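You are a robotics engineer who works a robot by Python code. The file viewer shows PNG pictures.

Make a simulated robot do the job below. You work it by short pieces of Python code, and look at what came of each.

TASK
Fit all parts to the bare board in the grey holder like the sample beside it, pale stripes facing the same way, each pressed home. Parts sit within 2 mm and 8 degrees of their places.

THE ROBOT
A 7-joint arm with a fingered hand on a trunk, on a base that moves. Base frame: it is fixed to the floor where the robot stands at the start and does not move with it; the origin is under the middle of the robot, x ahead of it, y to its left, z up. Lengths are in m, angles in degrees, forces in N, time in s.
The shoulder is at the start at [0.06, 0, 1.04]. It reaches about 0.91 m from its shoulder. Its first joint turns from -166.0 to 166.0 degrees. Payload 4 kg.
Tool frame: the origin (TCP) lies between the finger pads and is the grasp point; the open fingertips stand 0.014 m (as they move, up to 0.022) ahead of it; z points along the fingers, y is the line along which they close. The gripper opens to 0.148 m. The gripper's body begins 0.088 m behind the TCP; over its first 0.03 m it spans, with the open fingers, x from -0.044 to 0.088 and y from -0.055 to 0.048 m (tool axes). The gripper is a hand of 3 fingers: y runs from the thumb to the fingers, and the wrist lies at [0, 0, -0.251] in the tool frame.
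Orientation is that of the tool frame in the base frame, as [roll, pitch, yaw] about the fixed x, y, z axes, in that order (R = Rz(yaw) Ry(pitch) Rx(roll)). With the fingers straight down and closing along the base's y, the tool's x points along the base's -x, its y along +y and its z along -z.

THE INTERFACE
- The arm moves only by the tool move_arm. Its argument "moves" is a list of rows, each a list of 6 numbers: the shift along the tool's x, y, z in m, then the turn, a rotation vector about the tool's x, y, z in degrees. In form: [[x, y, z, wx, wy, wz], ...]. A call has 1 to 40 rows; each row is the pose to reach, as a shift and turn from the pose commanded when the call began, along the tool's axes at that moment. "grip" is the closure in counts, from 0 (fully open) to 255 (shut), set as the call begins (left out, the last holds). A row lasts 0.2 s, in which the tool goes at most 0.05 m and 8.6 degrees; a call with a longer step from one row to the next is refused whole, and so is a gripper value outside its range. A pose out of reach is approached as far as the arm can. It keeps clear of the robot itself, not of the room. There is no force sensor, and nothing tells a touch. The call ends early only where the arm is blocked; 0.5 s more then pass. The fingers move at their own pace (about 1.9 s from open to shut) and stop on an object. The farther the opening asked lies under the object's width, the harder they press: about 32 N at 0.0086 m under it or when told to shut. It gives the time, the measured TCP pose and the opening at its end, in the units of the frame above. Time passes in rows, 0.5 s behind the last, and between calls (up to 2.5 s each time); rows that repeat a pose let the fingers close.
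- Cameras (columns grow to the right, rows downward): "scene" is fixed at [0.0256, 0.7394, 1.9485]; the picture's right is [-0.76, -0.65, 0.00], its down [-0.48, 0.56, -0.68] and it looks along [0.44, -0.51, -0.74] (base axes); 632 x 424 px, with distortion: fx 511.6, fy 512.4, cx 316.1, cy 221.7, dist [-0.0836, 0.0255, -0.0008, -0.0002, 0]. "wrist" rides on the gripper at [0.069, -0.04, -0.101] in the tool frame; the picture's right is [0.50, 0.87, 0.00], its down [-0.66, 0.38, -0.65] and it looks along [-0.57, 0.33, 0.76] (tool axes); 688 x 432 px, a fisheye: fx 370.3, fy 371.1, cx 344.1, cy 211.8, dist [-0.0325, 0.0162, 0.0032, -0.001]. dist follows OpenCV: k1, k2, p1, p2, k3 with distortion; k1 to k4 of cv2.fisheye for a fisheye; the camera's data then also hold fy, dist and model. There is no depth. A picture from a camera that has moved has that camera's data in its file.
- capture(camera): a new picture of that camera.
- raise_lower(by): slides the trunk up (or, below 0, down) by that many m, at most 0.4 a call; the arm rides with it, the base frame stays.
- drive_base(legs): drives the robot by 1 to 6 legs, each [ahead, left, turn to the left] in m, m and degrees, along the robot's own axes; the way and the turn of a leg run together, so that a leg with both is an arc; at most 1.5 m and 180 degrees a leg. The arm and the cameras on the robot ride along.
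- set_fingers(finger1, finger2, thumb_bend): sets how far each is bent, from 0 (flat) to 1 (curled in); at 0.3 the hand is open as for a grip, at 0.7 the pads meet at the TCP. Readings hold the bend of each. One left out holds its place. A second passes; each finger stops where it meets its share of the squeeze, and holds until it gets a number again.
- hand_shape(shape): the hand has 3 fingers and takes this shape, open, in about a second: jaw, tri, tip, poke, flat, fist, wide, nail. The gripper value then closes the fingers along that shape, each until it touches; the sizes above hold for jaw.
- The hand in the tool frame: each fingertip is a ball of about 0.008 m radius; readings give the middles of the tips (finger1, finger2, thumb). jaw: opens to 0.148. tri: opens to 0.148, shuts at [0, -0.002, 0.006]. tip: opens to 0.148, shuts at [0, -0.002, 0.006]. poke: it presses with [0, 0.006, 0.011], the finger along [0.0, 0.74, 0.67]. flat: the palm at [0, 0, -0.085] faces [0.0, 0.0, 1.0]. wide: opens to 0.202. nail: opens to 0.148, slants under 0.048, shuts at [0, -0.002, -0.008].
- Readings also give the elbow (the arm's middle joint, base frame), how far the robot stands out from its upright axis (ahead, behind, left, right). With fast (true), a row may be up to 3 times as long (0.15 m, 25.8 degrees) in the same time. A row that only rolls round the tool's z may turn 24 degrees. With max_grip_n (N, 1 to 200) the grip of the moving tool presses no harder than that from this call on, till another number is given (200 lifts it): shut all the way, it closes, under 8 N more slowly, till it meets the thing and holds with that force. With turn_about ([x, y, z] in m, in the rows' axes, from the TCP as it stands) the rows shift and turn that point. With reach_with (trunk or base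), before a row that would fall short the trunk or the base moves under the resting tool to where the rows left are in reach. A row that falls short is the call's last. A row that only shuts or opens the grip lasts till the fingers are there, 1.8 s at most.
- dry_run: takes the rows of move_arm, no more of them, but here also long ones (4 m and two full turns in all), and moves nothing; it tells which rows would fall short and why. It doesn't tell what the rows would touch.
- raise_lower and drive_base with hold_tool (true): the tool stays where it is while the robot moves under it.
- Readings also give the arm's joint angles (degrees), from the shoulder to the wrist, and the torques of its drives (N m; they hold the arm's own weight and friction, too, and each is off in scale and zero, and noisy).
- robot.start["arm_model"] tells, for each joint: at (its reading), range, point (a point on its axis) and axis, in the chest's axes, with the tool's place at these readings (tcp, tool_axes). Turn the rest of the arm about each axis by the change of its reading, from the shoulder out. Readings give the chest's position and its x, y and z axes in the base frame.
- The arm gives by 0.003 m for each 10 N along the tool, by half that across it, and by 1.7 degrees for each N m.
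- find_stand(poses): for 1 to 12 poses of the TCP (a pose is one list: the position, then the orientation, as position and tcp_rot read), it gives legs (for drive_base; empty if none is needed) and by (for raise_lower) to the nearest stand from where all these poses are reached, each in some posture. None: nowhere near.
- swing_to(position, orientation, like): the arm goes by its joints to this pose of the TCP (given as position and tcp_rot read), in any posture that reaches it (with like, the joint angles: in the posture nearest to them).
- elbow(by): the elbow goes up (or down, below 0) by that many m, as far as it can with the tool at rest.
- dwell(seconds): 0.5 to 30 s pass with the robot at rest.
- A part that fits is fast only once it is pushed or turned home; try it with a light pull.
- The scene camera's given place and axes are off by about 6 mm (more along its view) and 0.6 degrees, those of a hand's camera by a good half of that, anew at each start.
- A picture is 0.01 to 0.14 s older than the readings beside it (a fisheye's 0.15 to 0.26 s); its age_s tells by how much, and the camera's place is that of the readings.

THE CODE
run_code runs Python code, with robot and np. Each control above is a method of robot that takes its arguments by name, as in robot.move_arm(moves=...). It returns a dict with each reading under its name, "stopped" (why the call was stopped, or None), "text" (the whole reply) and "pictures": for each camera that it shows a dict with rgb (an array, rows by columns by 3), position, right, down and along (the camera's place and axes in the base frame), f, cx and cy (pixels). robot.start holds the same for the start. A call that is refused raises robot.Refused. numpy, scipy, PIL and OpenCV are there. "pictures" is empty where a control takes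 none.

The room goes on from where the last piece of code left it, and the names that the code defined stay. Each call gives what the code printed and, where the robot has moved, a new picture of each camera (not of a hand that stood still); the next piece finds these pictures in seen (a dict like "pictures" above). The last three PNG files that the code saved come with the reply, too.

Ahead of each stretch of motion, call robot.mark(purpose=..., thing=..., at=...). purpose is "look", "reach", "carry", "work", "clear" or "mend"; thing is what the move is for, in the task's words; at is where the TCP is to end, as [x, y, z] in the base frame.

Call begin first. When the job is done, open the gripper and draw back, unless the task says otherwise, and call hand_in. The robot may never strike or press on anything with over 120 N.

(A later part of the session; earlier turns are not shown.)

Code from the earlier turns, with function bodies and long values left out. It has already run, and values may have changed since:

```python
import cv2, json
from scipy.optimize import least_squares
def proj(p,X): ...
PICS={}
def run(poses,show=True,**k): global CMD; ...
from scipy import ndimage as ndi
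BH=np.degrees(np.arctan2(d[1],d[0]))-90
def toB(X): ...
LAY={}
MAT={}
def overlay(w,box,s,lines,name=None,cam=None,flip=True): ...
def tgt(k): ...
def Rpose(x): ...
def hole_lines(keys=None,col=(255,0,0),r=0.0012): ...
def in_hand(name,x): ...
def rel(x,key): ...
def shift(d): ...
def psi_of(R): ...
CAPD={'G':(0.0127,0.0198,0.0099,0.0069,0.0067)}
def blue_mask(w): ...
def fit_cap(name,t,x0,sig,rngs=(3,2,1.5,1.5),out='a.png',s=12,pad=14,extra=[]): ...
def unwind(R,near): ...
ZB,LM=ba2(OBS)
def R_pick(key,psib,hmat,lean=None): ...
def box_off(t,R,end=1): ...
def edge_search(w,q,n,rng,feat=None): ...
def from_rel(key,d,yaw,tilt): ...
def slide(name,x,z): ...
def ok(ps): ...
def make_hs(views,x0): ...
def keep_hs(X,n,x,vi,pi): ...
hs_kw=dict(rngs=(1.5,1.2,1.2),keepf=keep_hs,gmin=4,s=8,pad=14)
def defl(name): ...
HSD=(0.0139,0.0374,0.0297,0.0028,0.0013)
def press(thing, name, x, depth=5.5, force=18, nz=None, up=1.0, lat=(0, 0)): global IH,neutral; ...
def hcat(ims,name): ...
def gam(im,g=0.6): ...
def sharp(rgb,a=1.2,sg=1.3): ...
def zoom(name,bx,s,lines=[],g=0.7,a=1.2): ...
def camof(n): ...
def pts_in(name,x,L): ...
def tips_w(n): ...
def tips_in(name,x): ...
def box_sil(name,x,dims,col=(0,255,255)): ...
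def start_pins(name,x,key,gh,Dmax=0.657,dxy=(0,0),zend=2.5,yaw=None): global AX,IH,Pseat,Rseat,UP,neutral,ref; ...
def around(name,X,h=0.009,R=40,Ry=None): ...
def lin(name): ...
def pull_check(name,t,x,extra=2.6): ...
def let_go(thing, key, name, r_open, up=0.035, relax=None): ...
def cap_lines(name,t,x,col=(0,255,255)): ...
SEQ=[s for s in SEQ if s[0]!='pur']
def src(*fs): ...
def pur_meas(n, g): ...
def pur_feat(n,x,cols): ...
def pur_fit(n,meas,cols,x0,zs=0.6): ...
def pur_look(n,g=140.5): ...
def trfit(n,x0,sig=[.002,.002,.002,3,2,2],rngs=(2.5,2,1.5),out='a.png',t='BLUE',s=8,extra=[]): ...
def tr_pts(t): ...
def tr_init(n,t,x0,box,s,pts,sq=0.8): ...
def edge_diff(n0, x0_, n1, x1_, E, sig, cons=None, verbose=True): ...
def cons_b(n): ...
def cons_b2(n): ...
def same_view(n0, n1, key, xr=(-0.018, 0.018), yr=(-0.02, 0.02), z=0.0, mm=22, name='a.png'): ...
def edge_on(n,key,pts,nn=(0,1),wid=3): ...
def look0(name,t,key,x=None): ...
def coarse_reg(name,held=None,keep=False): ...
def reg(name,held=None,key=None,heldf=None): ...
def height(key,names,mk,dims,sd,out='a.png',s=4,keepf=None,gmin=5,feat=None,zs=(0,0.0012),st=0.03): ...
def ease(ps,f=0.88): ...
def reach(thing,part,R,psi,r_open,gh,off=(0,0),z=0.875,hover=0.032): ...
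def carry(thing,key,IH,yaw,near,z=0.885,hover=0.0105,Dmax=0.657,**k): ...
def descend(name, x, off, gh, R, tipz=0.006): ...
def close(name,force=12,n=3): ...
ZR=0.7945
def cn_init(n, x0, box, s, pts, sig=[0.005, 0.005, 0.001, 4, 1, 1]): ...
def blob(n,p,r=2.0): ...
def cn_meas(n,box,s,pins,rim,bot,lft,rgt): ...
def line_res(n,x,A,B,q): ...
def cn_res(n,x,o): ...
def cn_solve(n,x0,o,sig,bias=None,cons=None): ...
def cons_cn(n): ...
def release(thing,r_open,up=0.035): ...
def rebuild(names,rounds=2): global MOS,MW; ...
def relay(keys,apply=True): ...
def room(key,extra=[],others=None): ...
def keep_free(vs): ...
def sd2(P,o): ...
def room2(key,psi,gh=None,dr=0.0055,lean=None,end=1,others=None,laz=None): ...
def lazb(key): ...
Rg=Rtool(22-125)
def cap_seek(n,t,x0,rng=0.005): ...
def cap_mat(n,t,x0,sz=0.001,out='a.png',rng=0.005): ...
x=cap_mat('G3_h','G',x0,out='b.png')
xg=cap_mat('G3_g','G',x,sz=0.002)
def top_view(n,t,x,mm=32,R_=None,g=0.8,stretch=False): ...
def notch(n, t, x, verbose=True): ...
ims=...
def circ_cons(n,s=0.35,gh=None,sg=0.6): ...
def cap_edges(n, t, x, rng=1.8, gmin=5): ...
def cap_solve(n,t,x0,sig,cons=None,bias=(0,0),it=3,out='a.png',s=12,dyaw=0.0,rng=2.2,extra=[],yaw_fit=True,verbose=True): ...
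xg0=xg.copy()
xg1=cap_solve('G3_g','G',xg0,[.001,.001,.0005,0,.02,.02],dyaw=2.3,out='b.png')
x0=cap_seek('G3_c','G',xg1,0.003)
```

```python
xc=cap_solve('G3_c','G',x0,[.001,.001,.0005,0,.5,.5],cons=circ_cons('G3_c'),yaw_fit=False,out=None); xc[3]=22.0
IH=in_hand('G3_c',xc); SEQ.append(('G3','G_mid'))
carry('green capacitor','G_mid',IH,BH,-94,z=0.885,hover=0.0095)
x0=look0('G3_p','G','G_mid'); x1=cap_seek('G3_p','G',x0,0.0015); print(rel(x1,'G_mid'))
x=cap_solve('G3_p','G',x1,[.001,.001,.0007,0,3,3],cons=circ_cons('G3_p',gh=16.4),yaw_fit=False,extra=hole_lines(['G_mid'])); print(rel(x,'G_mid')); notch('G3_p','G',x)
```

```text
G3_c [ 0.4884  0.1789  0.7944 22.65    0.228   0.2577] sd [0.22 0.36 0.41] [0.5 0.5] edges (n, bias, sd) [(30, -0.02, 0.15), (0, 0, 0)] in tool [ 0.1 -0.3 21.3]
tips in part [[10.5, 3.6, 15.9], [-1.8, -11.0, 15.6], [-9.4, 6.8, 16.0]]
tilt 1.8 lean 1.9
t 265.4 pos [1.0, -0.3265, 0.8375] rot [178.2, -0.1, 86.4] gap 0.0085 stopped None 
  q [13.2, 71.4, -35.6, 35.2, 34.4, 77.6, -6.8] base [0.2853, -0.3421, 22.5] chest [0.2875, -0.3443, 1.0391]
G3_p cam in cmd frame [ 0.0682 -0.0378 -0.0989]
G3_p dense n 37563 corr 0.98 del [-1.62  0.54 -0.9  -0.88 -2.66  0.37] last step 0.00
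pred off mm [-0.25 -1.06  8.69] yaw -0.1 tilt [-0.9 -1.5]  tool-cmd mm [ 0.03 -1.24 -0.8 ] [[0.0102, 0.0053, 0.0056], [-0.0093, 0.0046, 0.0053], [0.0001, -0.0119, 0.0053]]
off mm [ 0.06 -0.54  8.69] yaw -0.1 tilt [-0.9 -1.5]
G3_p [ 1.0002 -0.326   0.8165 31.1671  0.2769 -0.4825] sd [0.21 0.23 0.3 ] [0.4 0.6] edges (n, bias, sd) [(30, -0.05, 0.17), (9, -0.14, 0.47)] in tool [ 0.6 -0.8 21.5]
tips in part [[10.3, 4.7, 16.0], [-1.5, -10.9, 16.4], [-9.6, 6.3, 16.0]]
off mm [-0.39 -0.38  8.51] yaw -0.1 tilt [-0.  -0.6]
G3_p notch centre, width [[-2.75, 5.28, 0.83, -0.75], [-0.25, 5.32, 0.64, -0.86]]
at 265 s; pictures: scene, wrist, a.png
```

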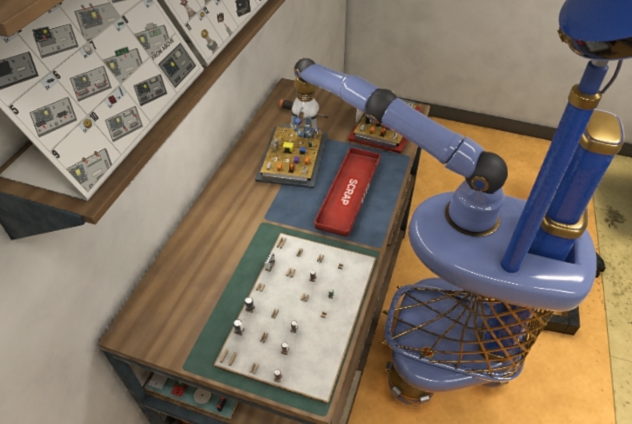

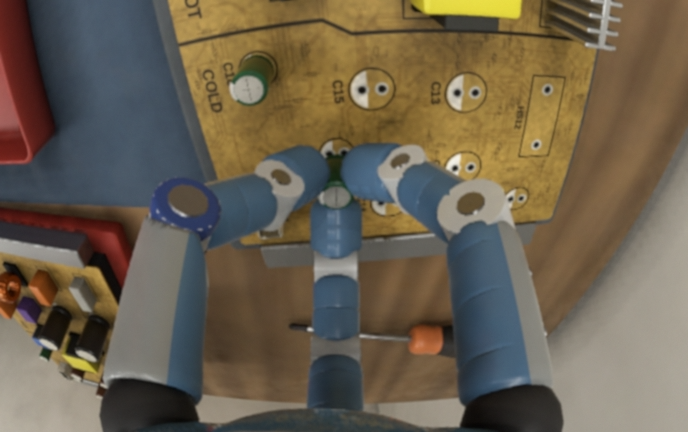

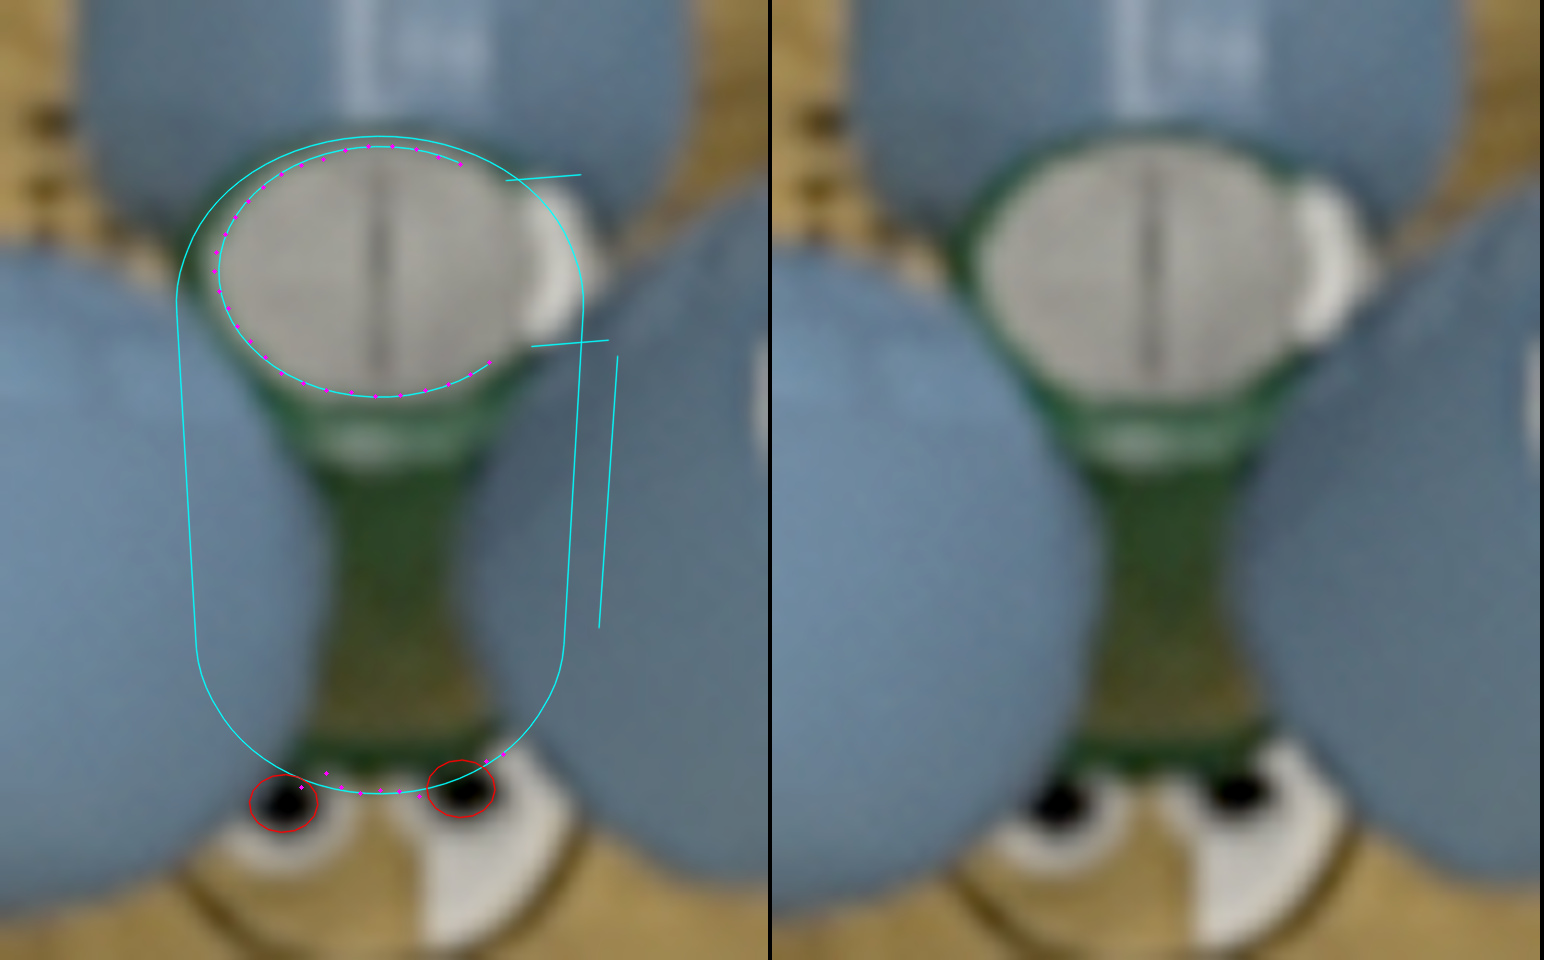

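```python
x=from_rel('G_mid',[-0.1,-0.55,8.55],-1.2,[-0.5,-1.2])
start_pins('G3_p',x,'G_mid',0.016,zend=2.5)
x0=look0('G3_p2','G','G_mid'); defl('G3_p2')
x=cap_solve('G3_p2','G',x0,[.001,.001,.0007,0,2,2],cons=circ_cons('G3_p2',gh=16.2),yaw_fit=False,extra=hole_lines(['G_mid'])); print(rel(x,'G_mid')); notch('G3_p2','G',x)
```

```text
part tilt for reach 0.0 hand lean 0.6
t 266.2 pos [1.0012, -0.325, 0.8353] rot [179.2, 0.3, 87.3] gap 0.009 stopped None 
  q [14.3, 73.5, -35.4, 30.8, 34.0, 80.1, -6.5] base [0.2854, -0.3421, 22.5] chest [0.2872, -0.3443, 1.0391]
G3_p2 cam in cmd frame [ 0.068  -0.0394 -0.102 ]
G3_p2 dense n 36276 corr 0.98 del [-0.06  0.01 -0.33 -1.05 -2.35  0.98] last step 0.00
pred off mm [0.54 0.27 5.1 ] yaw -0.2 tilt [-0.2 -0.3]  tool-cmd mm [ 0.45 -0.89  1.8 ] [[0.0102, 0.0053, 0.0056], [-0.0092, 0.0057, 0.0056], [0.0001, -0.0114, 0.0047]]
defl [0.42 0.36 2.6 ] F [-0.2  1.2 -4.7]
G3_p2 TCP over board 26.6 tip centres [21.  21.1 21.7]
G3_p2 [ 1.0005 -0.3254  0.8131 31.1349 -1.3895  0.4687] sd [0.2  0.19 0.26] [0.4 0.5] edges (n, bias, sd) [(30, 0.01, 0.2), (12, 0.02, 0.34)] in tool [ 0.  -0.6 21.5]
tips in part [[10.1, 5.1, 16.3], [-0.4, -11.3, 15.9], [-9.4, 6.0, 16.6]]
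off mm [ 0.11 -0.08  5.04] yaw -0.2 tilt [-0.9  1.1]
G3_p2 notch centre, width [[-2.25, 5.2, 0.73, -0.65], [2.25, 4.89, 0.56, -0.9]]
at 266 s; pictures: scene, wrist, a.png
```

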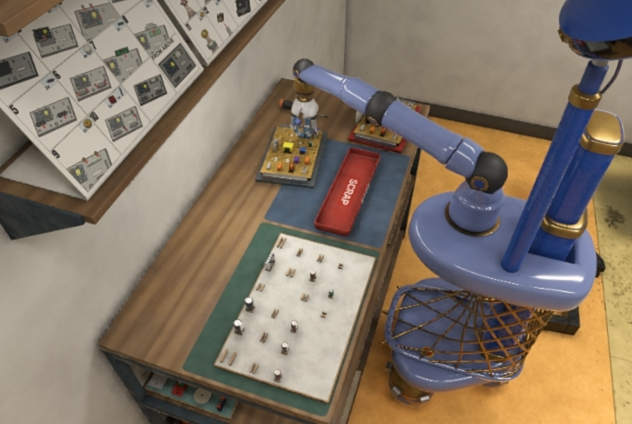

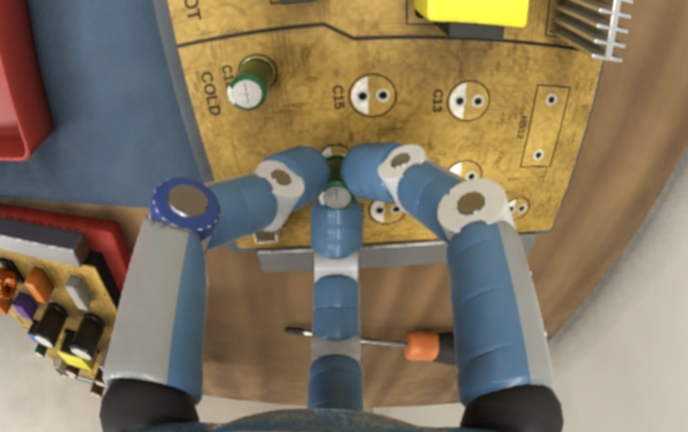

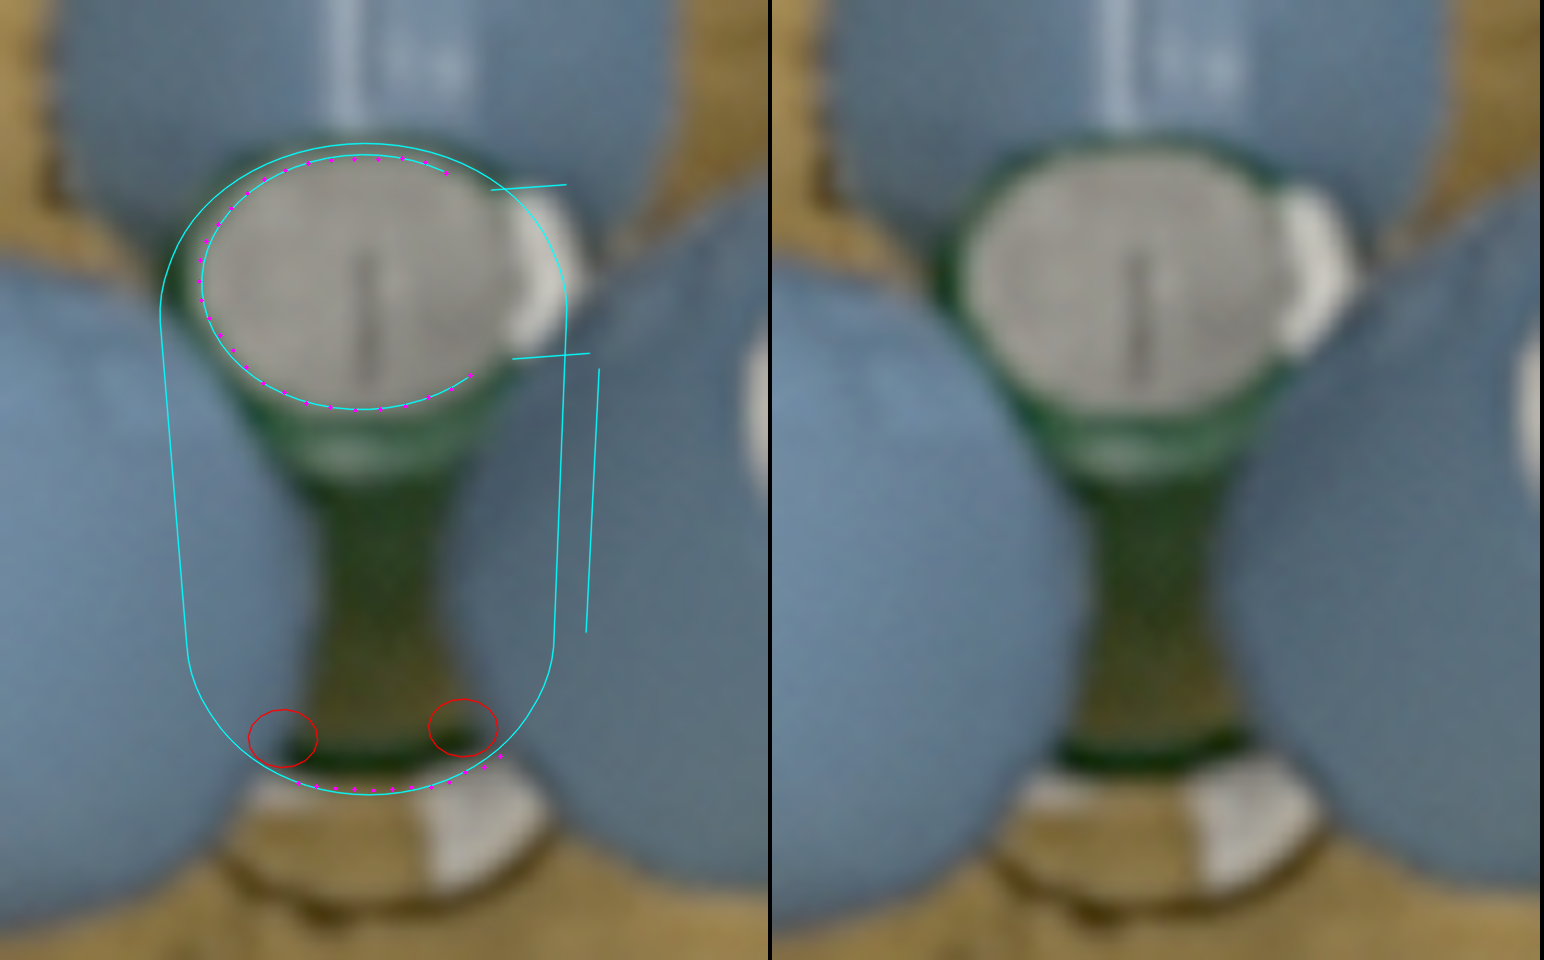

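```python
ps=[shift([-0.0002,-0.0001,-0.001]),shift([-0.0003,-0.0002,-0.002]),shift([-0.0003,-0.0002,-0.0025])]; ok(ps); run(ps)
IH=in_hand('G3_p2',x)
x0=look0('G3_p3','G','G_mid'); defl('G3_p3')
x=cap_solve('G3_p3','G',x0,[.001,.001,.0007,0,2,2],cons=circ_cons('G3_p3',gh=16.0),yaw_fit=False,extra=hole_lines(['G_mid'])); print(rel(x,'G_mid')); notch('G3_p3','G',x)
```

```text
t 267.1 pos [0.9997, -0.3249, 0.832] rot [179.2, 0.3, 87.3] gap 0.0091 stopped None 
  q [14.1, 73.4, -35.3, 31.6, 34.0, 79.5, -6.6] base [0.2854, -0.3421, 22.5] chest [0.287, -0.3443, 1.0391]
G3_p3 cam in cmd frame [ 0.0696 -0.0402 -0.1022]
G3_p3 dense n 35889 corr 0.98 del [-0.19  0.81  1.23  0.47 -0.56  1.17] last step 0.00
pred off mm [ 0.04 -0.31  2.08] yaw -0.1 tilt [-1.   1.1]  tool-cmd mm [ 0.65 -0.89  1.33] [[0.0102, 0.0053, 0.0056], [-0.0089, 0.0059, 0.0048], [0.0001, -0.0114, 0.0047]]
defl [0.62 0.35 2.13] F [-0.7  1.9 -7.1]
G3_p3 TCP over board 23.6 tip centres [18.1 19.  18.7]
G3_p3 [ 1.0006 -0.3255  0.8103 31.1749 -0.8799  0.405 ] sd [0.18 0.2  0.28] [0.4 0.5] edges (n, bias, sd) [(30, -0.05, 0.21), (11, -0.14, 0.18)] in tool [ 0.2 -0.5 21.3]
tips in part [[10.0, 5.1, 16.0], [-0.2, -11.0, 16.6], [-9.5, 6.1, 16.4]]
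off mm [ 0.2  -0.24  2.29] yaw -0.1 tilt [-0.5  0.8]
G3_p3 notch centre, width [[1.25, 5.37, 1.02, -0.7], [2.5, 5.45, 0.92, -0.85]]
at 267 s; pictures: scene, wrist, a.png
```

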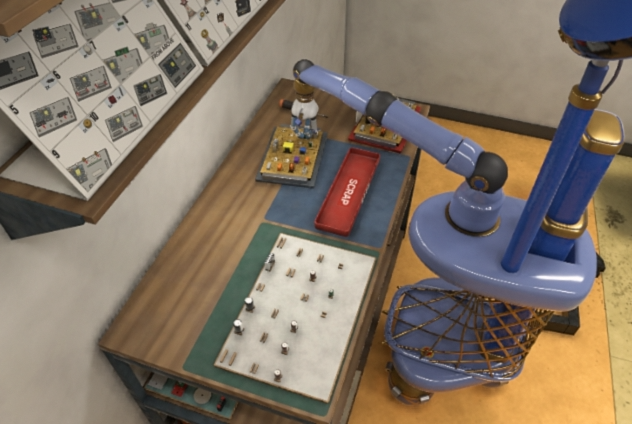

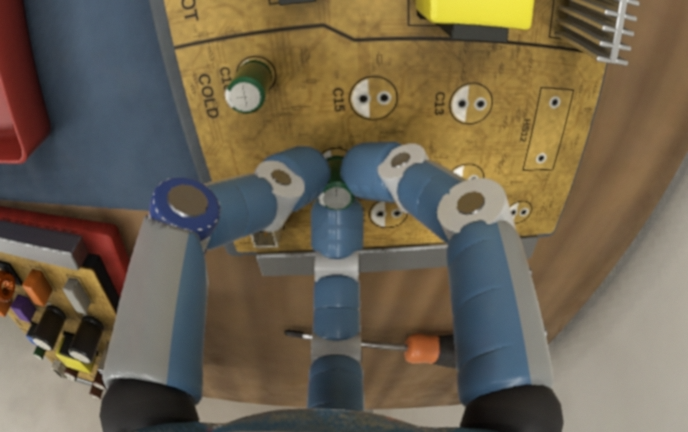

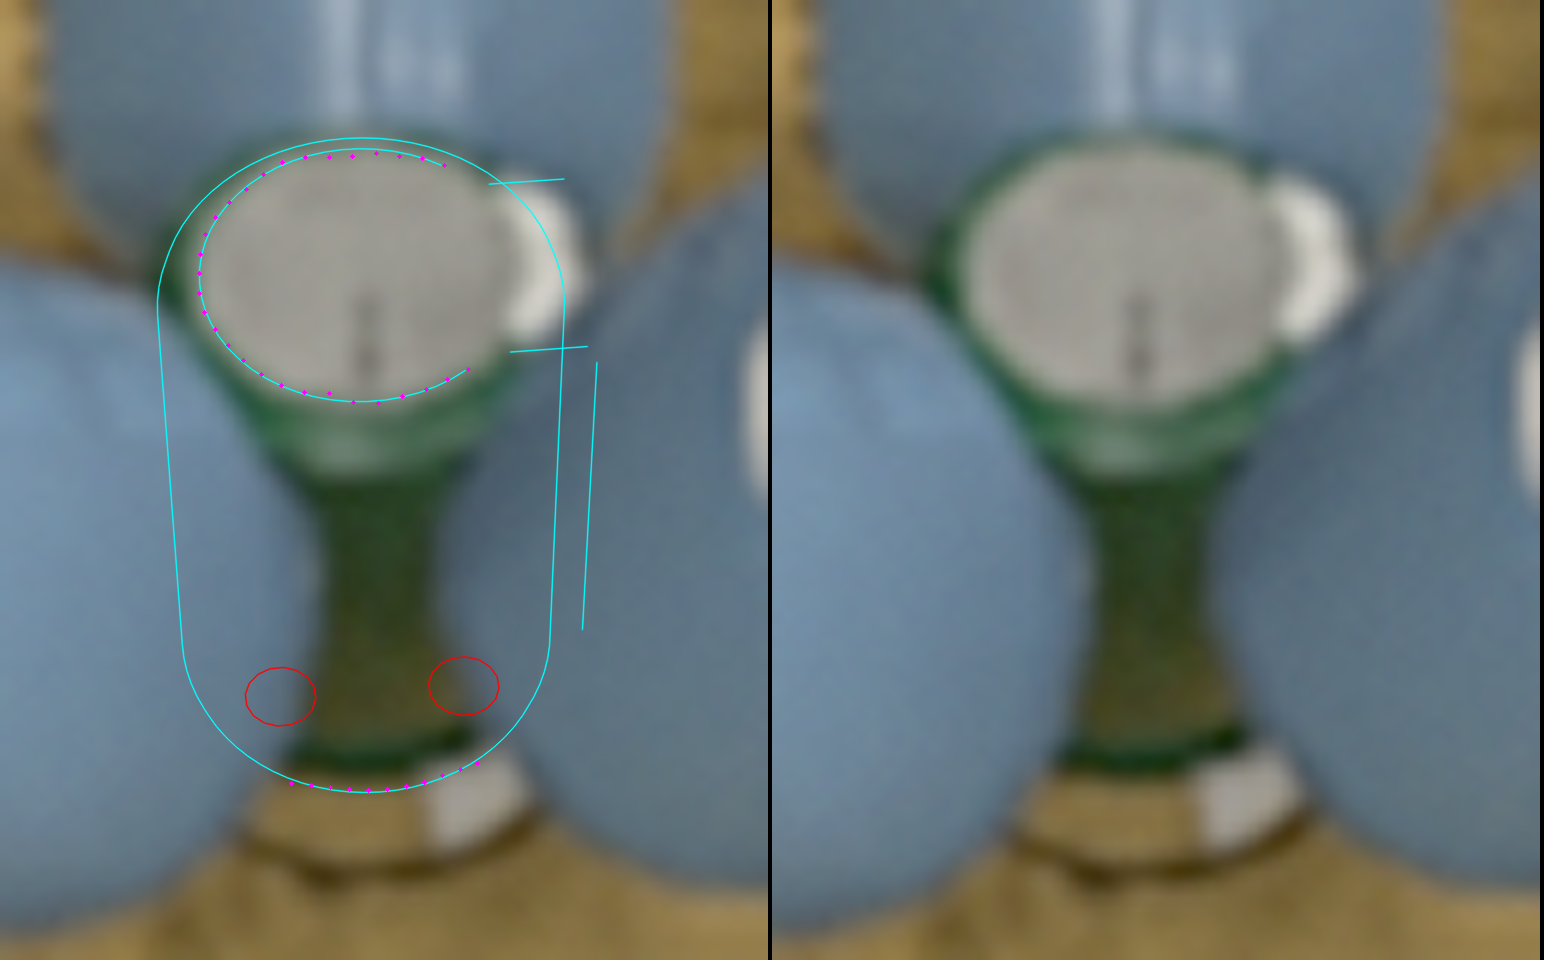

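```python
press('green capacitor','G3_p3',x,depth=7.2,force=18,lat=(-0.0004,-0.0002))
x0=look0('G3_p4','G','G_mid'); defl('G3_p4')
x0=cap_seek('G3_p4','G',slide('G3_p4',x0,ZB),0.001)
x=cap_solve('G3_p4','G',x0,[.001,.001,.002,0,2,2],cons=circ_cons('G3_p4'),yaw_fit=False,extra=hole_lines(['G_mid']),out='b.png'); print(rel(x,'G_mid'))
```

```text
t 268.3 pos [0.9994, -0.3263, 0.8279] rot [178.9, 0.3, 87.4] gap 0.0101 stopped None 
  q [14.0, 73.6, -35.2, 32.0, 34.0, 78.8, -6.8] base [0.2854, -0.3421, 22.5] chest [0.2858, -0.3436, 1.0389]
G3_p4 cam in cmd frame [ 0.068  -0.0402 -0.1048]
G3_p4 dense n 35314 corr 0.97 del [ 0.17 -0.26 -0.12 -1.19 -0.81 -0.67] last step 0.00
pred off mm [-0.11 -0.03 -2.08] yaw -0.1 tilt [-0.6  0.7]  tool-cmd mm [ 0.41 -0.64  4.39] [[0.0099, 0.0052, 0.0056], [-0.0089, 0.0059, 0.0048], [0.0001, -0.0114, 0.0047]]
defl [0.38 0.6  5.19] F [ -0.    0.9 -14.1]
G3_p4 TCP over board 19.3 tip centres [13.7 14.6 14.3]
G3_p4 [ 1.0007 -0.3258  0.8071 31.1695 -1.5106 -0.4738] sd [0.2  0.25 0.39] [0.4 0.5] edges (n, bias, sd) [(30, -0.05, 0.13), (11, -0.05, 0.08)] in tool [-0.1  0.  20.1]
tips in part [[9.6, 5.2, 14.8], [-0.3, -10.8, 15.2], [-9.7, 6.3, 15.3]]
off mm [ 0.17 -0.51 -0.89] yaw -0.1 tilt [-1.5  0.4]
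at 268 s; pictures: scene, wrist, b.png
```

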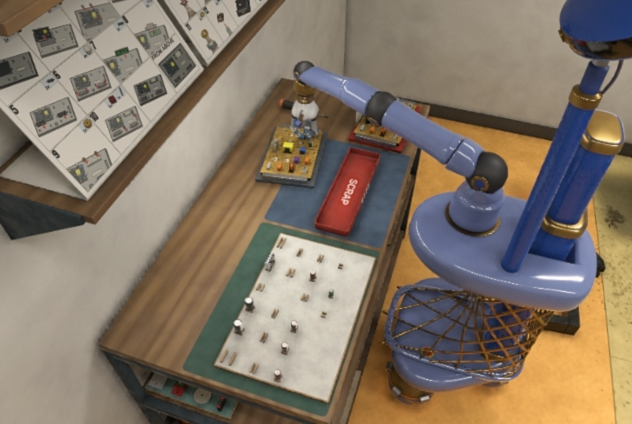

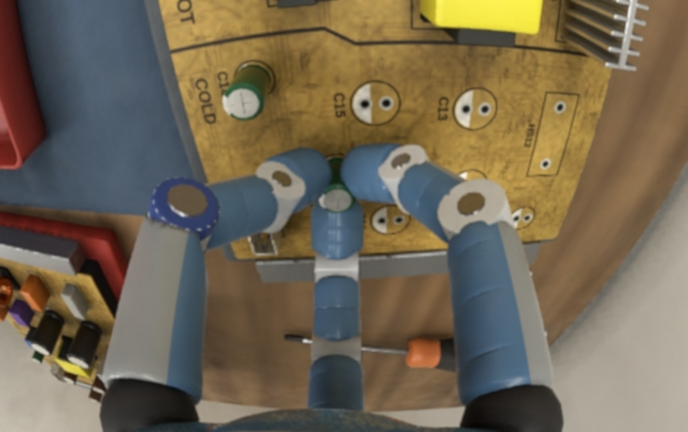

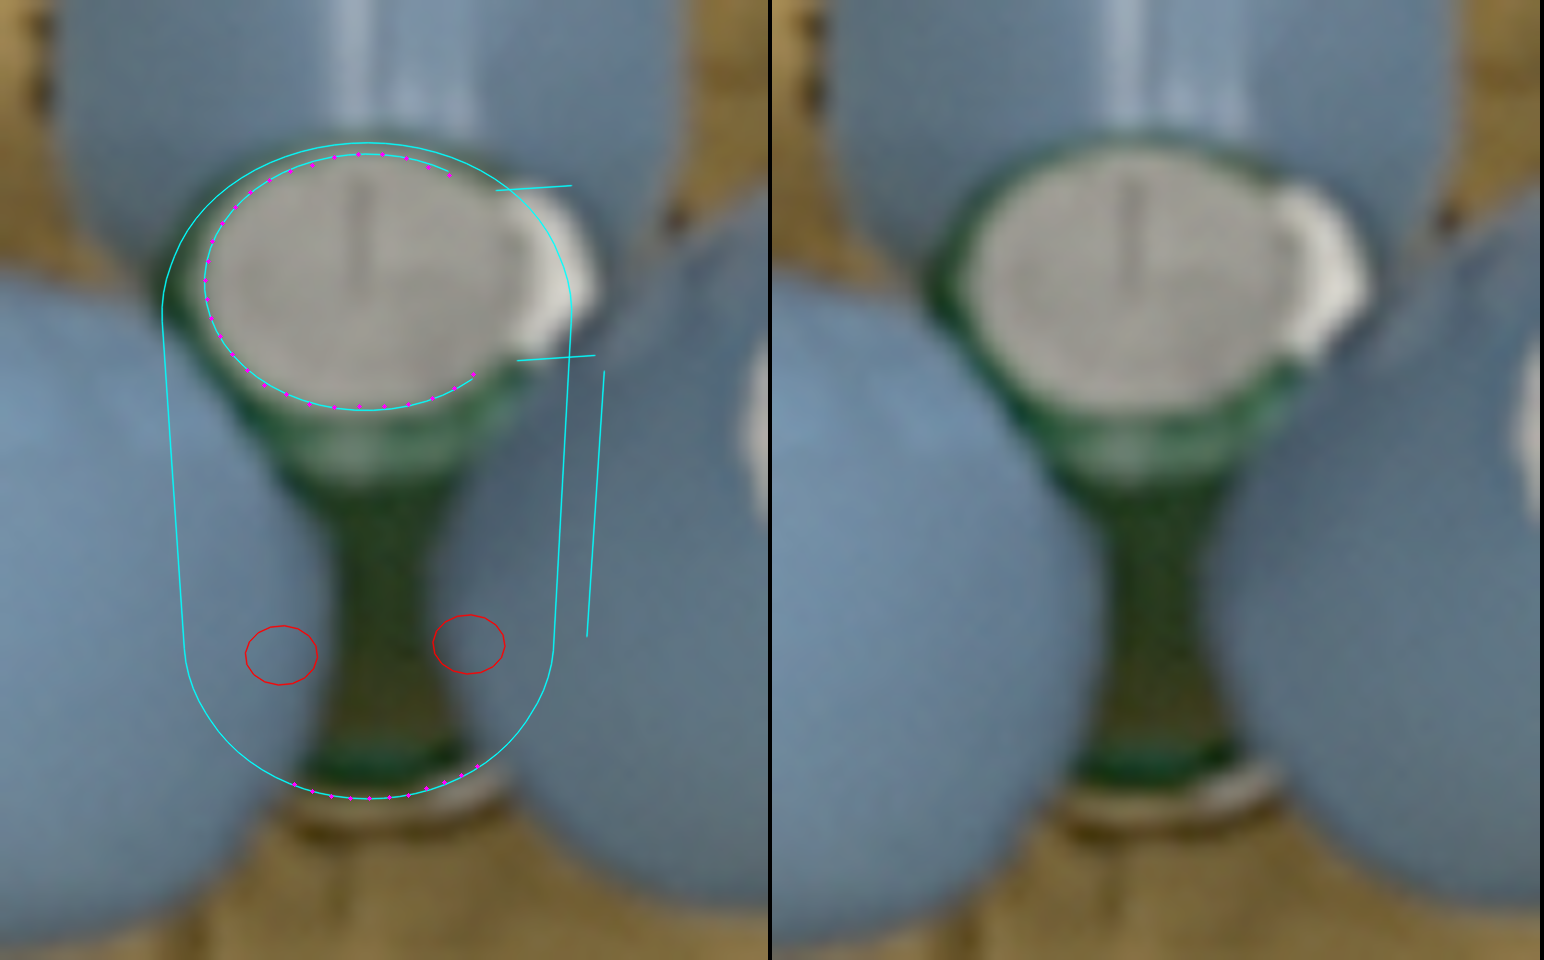

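```python
def cap_top(n,t,key,out=None):
    xs_=np.r_[tgt(key),BH,0,0]; x_=cap_solve(n,t,cap_seek(n,t,xs_,0.0012),[.001,.001,1e-6,0,1.5,1.5],yaw_fit=False,out=out,verbose=False)
    top=x_[:3]+Rpose(x_)[:,2]*CAPD[t][1]; print(n,'foot',((toB(x_[:3])[0,:2]-LAY[key])*1e3).round(2),'top',((toB(top)[0,:2]-LAY[key])*1e3).round(2)); return x_
rose,n=pull_check('G3_p4','G',np.r_[tgt('G_mid'),BH,0,0],extra=2.2)
cap_top('G3_p4','G','G_mid'); cap_top(n,'G','G_mid',out='a.png')
```

```text
G3_p4u cam in cmd frame [ 0.068  -0.0394 -0.0997]
G3_p4u dense n 35402 corr 0.97 del [-0.41 -1.28  1.03  1.83  0.98  1.39] last step 0.00
rose 0.61
defl [ 0.23  0.34 -1.59] F [-0.7  2.7 -0. ]
G3_p4u TCP over board 19.9 tip centres [14.3 15.2 15. ]
G3_p4 foot [0.3  0.07] top [0.32 0.74]
G3_p4u foot [0.13 0.  ] top [0.28 0.76]
at 269 s; pictures: scene, wrist, a.png
```

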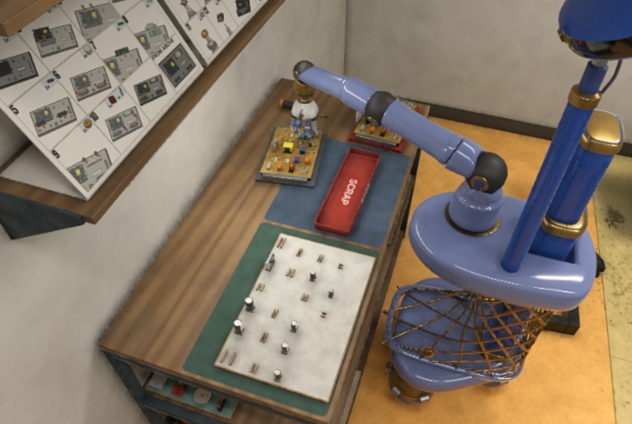

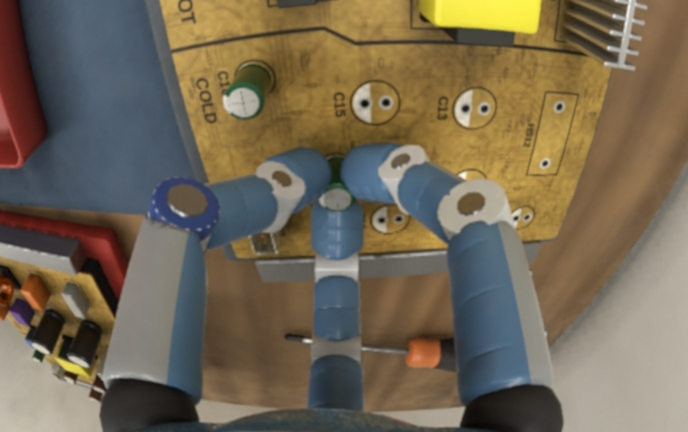

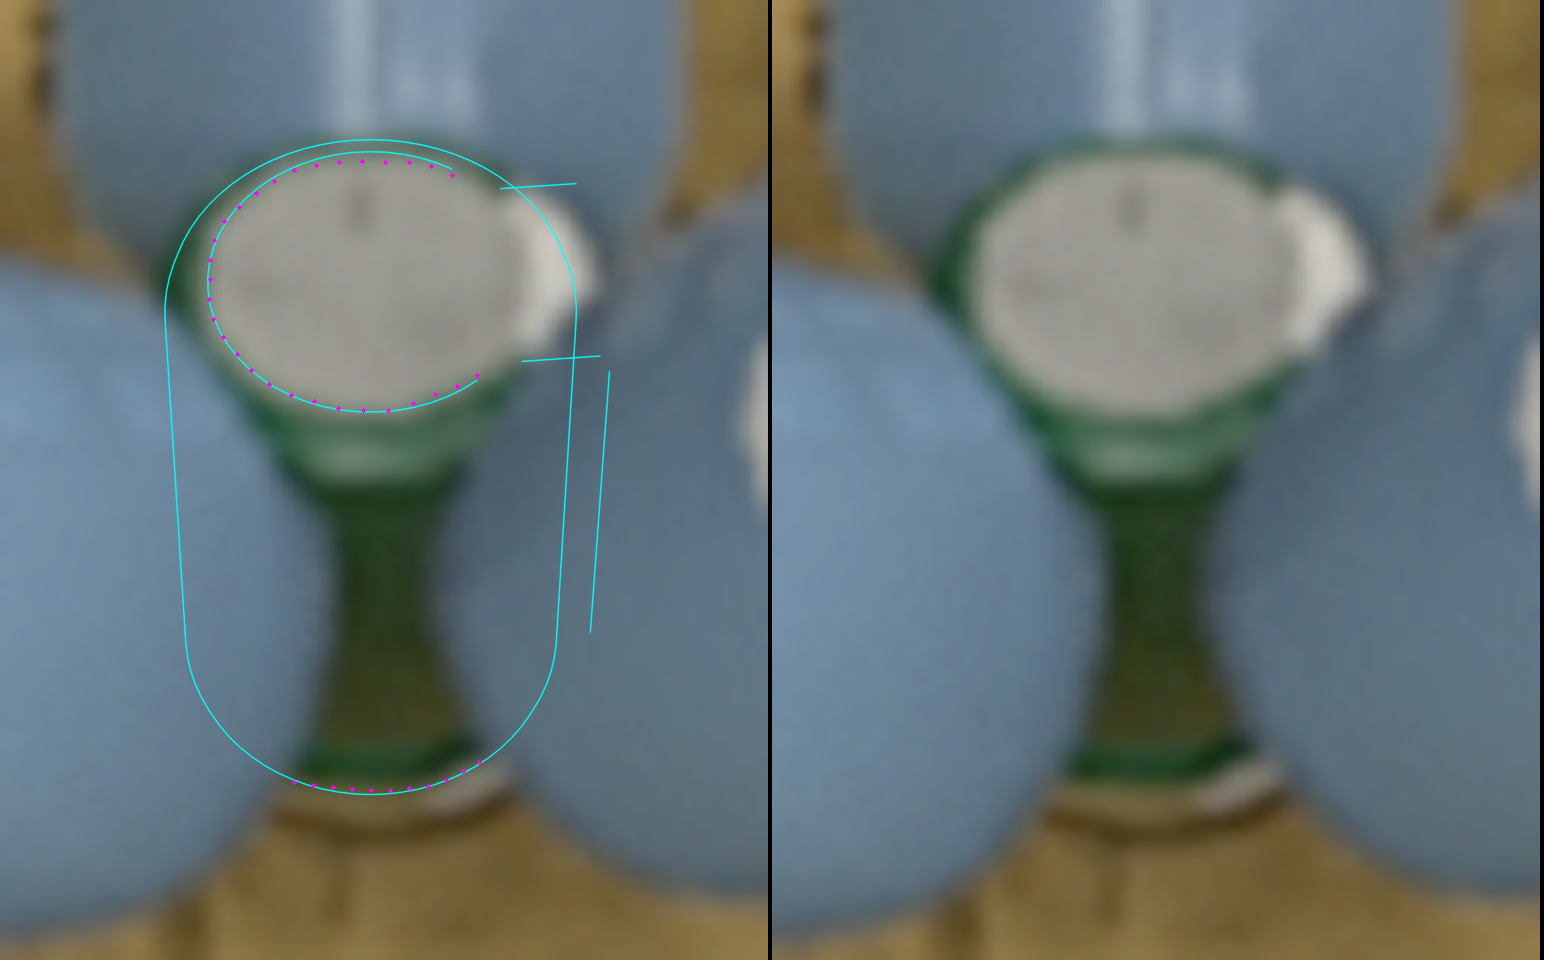

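```python
m_=let_go('green capacitor','G_mid','G3_p4',0.018,up=0.032,relax=n)
x=cap_top(m_,'G','G_mid',out='b.png'); notch(m_,'G',x)
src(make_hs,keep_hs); print(HSD,hs_kw)
print([k for k in PICS if k.startswith('hs1')])
for n in [k for k in PICS if k.startswith('hs1')]: print(n,round(psi_of(PICS[n]['cmd'][1]),1),PICS[n]['read']['fingertips'])
tips_in('hs1_p3',np.r_[tgt('HS_a'),BH,0,0])
hcat([zoom(n,(280,90,400,250),4) for n in('hs1_h','hs1_c','hs1_p','hs1_p3')],'a.png')
```

```text
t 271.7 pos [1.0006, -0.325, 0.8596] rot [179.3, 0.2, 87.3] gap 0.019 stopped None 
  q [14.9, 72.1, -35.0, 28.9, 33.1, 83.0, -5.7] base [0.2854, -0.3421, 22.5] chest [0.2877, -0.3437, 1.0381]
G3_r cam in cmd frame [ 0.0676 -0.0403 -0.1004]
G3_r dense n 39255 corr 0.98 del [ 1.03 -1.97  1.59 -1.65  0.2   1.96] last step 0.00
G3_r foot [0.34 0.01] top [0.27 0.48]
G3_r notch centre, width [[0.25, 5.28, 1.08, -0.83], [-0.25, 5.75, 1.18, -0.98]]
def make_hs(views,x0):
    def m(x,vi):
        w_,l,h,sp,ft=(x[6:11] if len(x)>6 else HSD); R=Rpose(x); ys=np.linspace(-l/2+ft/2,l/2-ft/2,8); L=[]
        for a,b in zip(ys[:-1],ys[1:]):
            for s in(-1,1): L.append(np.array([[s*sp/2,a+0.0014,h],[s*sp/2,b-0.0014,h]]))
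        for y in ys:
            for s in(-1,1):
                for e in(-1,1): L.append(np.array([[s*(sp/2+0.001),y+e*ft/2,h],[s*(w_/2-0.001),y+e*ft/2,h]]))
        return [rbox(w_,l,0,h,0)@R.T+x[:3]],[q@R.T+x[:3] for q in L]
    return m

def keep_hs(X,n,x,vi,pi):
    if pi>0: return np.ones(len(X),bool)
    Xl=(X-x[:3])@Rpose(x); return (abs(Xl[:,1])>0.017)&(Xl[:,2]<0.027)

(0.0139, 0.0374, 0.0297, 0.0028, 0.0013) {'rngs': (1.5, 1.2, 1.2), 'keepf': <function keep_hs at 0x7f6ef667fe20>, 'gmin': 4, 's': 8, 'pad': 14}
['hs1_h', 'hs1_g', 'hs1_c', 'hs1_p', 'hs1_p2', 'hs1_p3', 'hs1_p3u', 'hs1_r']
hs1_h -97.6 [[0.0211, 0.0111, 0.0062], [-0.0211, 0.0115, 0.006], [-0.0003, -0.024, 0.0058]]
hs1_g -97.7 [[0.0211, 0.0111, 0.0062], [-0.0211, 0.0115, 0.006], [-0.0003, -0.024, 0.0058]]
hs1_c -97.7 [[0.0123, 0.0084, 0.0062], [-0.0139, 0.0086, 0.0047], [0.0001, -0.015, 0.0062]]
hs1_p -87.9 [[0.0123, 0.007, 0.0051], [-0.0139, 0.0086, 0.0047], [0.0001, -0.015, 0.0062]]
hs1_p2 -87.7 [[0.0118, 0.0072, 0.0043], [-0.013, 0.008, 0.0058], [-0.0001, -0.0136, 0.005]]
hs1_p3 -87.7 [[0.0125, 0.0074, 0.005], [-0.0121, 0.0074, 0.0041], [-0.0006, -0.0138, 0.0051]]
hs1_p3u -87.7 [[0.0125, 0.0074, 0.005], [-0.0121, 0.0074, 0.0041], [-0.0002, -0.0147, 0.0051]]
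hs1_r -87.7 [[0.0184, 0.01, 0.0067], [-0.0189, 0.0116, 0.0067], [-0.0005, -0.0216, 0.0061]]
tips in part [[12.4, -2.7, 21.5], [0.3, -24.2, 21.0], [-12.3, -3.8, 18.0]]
at 272 s; pictures: scene, wrist, b.png, a.png
```

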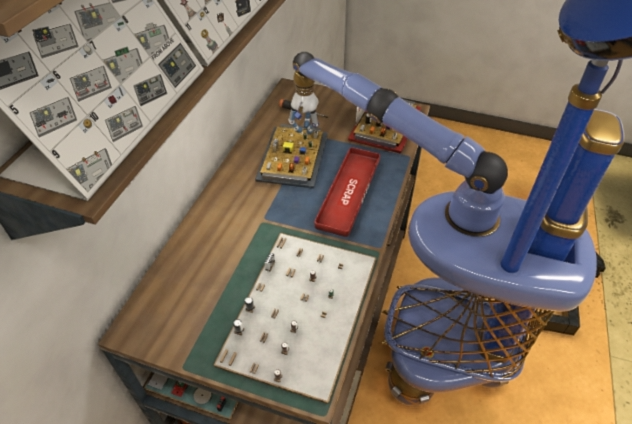

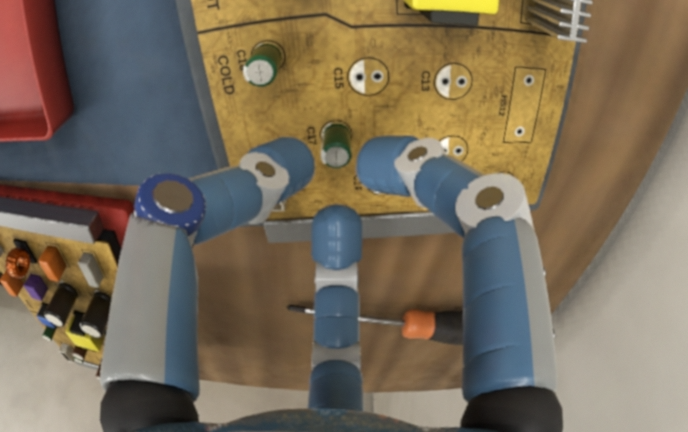

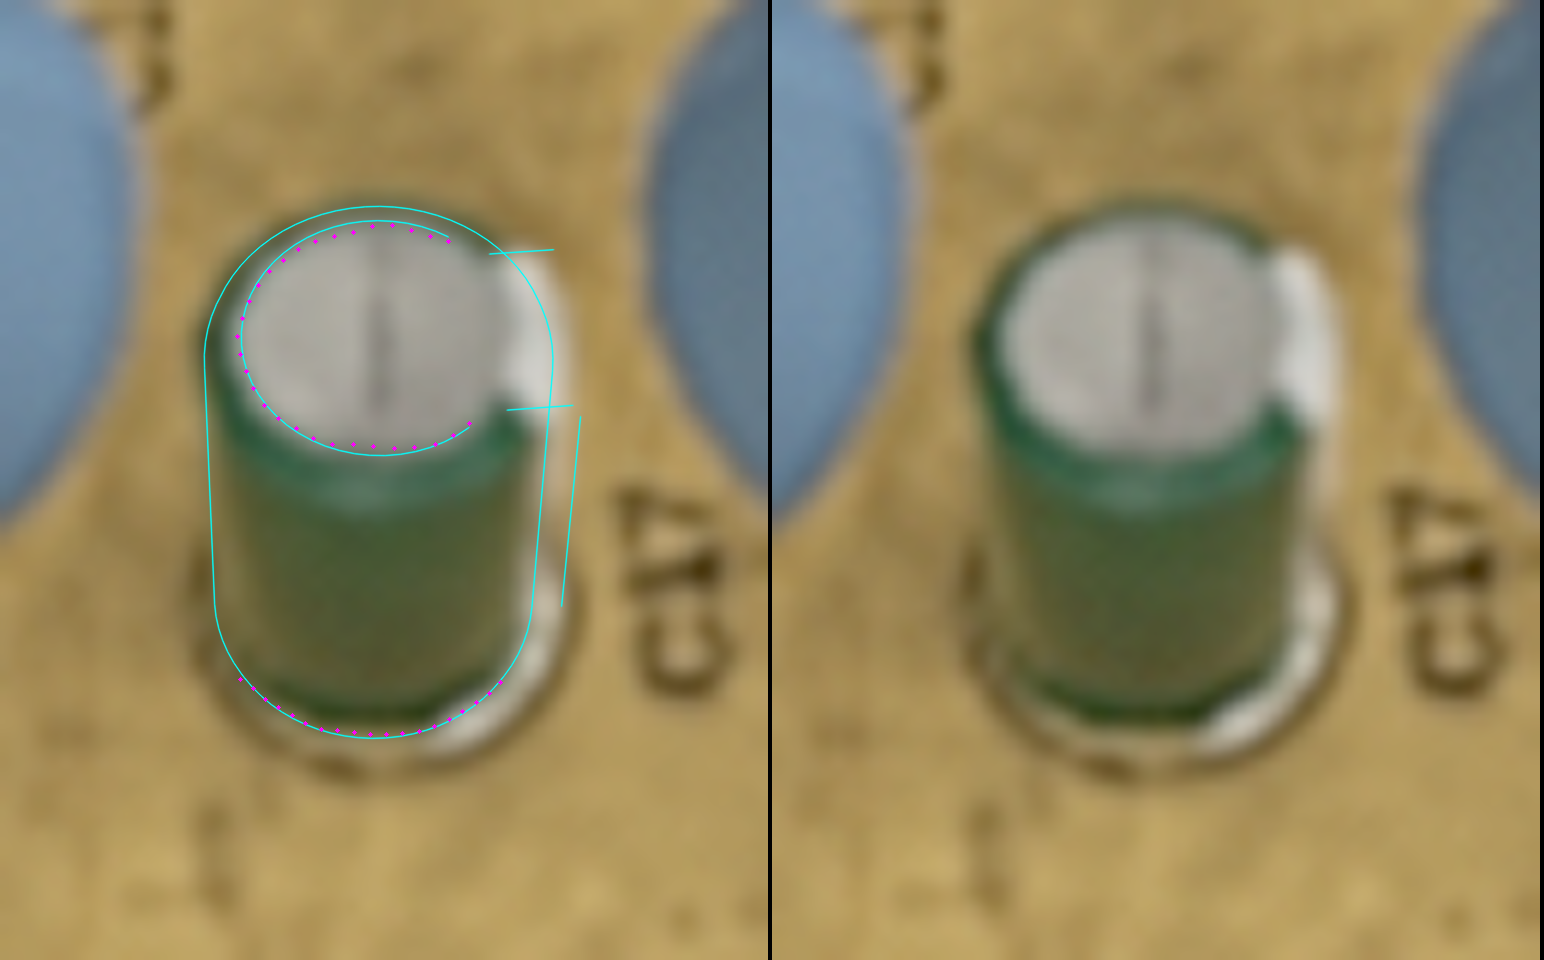

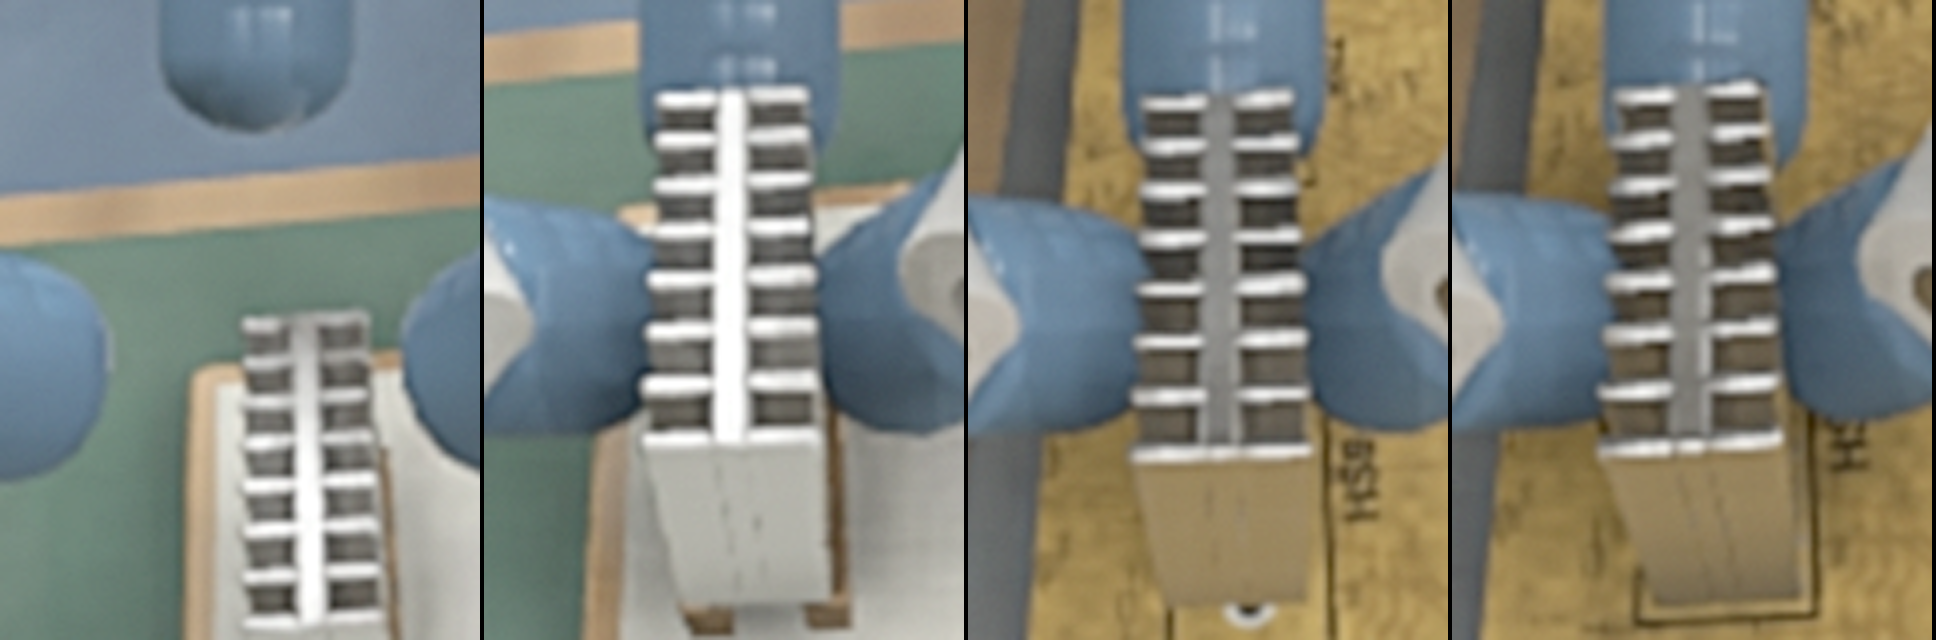

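```python
MAT['hs2'][:2]+=[0.003,0.002]
Rh=R_pick('HS_b',-120,22.2,lean=12.2); offh=box_off('HS',Rh,1); print(offh,psi_of(Rh))
w=reach('heat sink','hs2',Rh,unwind(Rh,-98),0.024,0.0235,off=offh,z=0.89,hover=0.032)
x0=np.r_[MAT['hs2'][:2],ZR,22.2,0,0]
def hs_lines(n,x):
    A,L=make_hs(None,x)(x,0); return box_sil(n,x,(HSD[0],HSD[1],HSD[2],0.0))+[(l,(255,0,255)) for l in L]
bxb=around('hs2_h',x0,0.02,45,70); hcat([zoom('hs2_h',bxb,7,hs_lines('hs2_h',x0)),zoom('hs2_h',bxb,7)],'a.png'); print(bxb)
```

```text
[ 0.0036 -0.009 ] -97.55927494826442
t 275.3 pos [0.7145, 0.1461, 0.8546] rot [167.9, -2.2, 82.4] gap 0.0315 stopped None 
  q [-58.2, 55.2, -45.2, 75.9, 33.0, 54.4, 42.9] base [0.2853, -0.3421, 22.5] chest [0.2882, -0.3431, 1.0399]
hs2_h cam in cmd frame [ 0.0688 -0.0389 -0.0988]
(np.int64(273), np.int64(50), np.int64(363), np.int64(190))
at 275 s; pictures: scene, wrist, a.png
```

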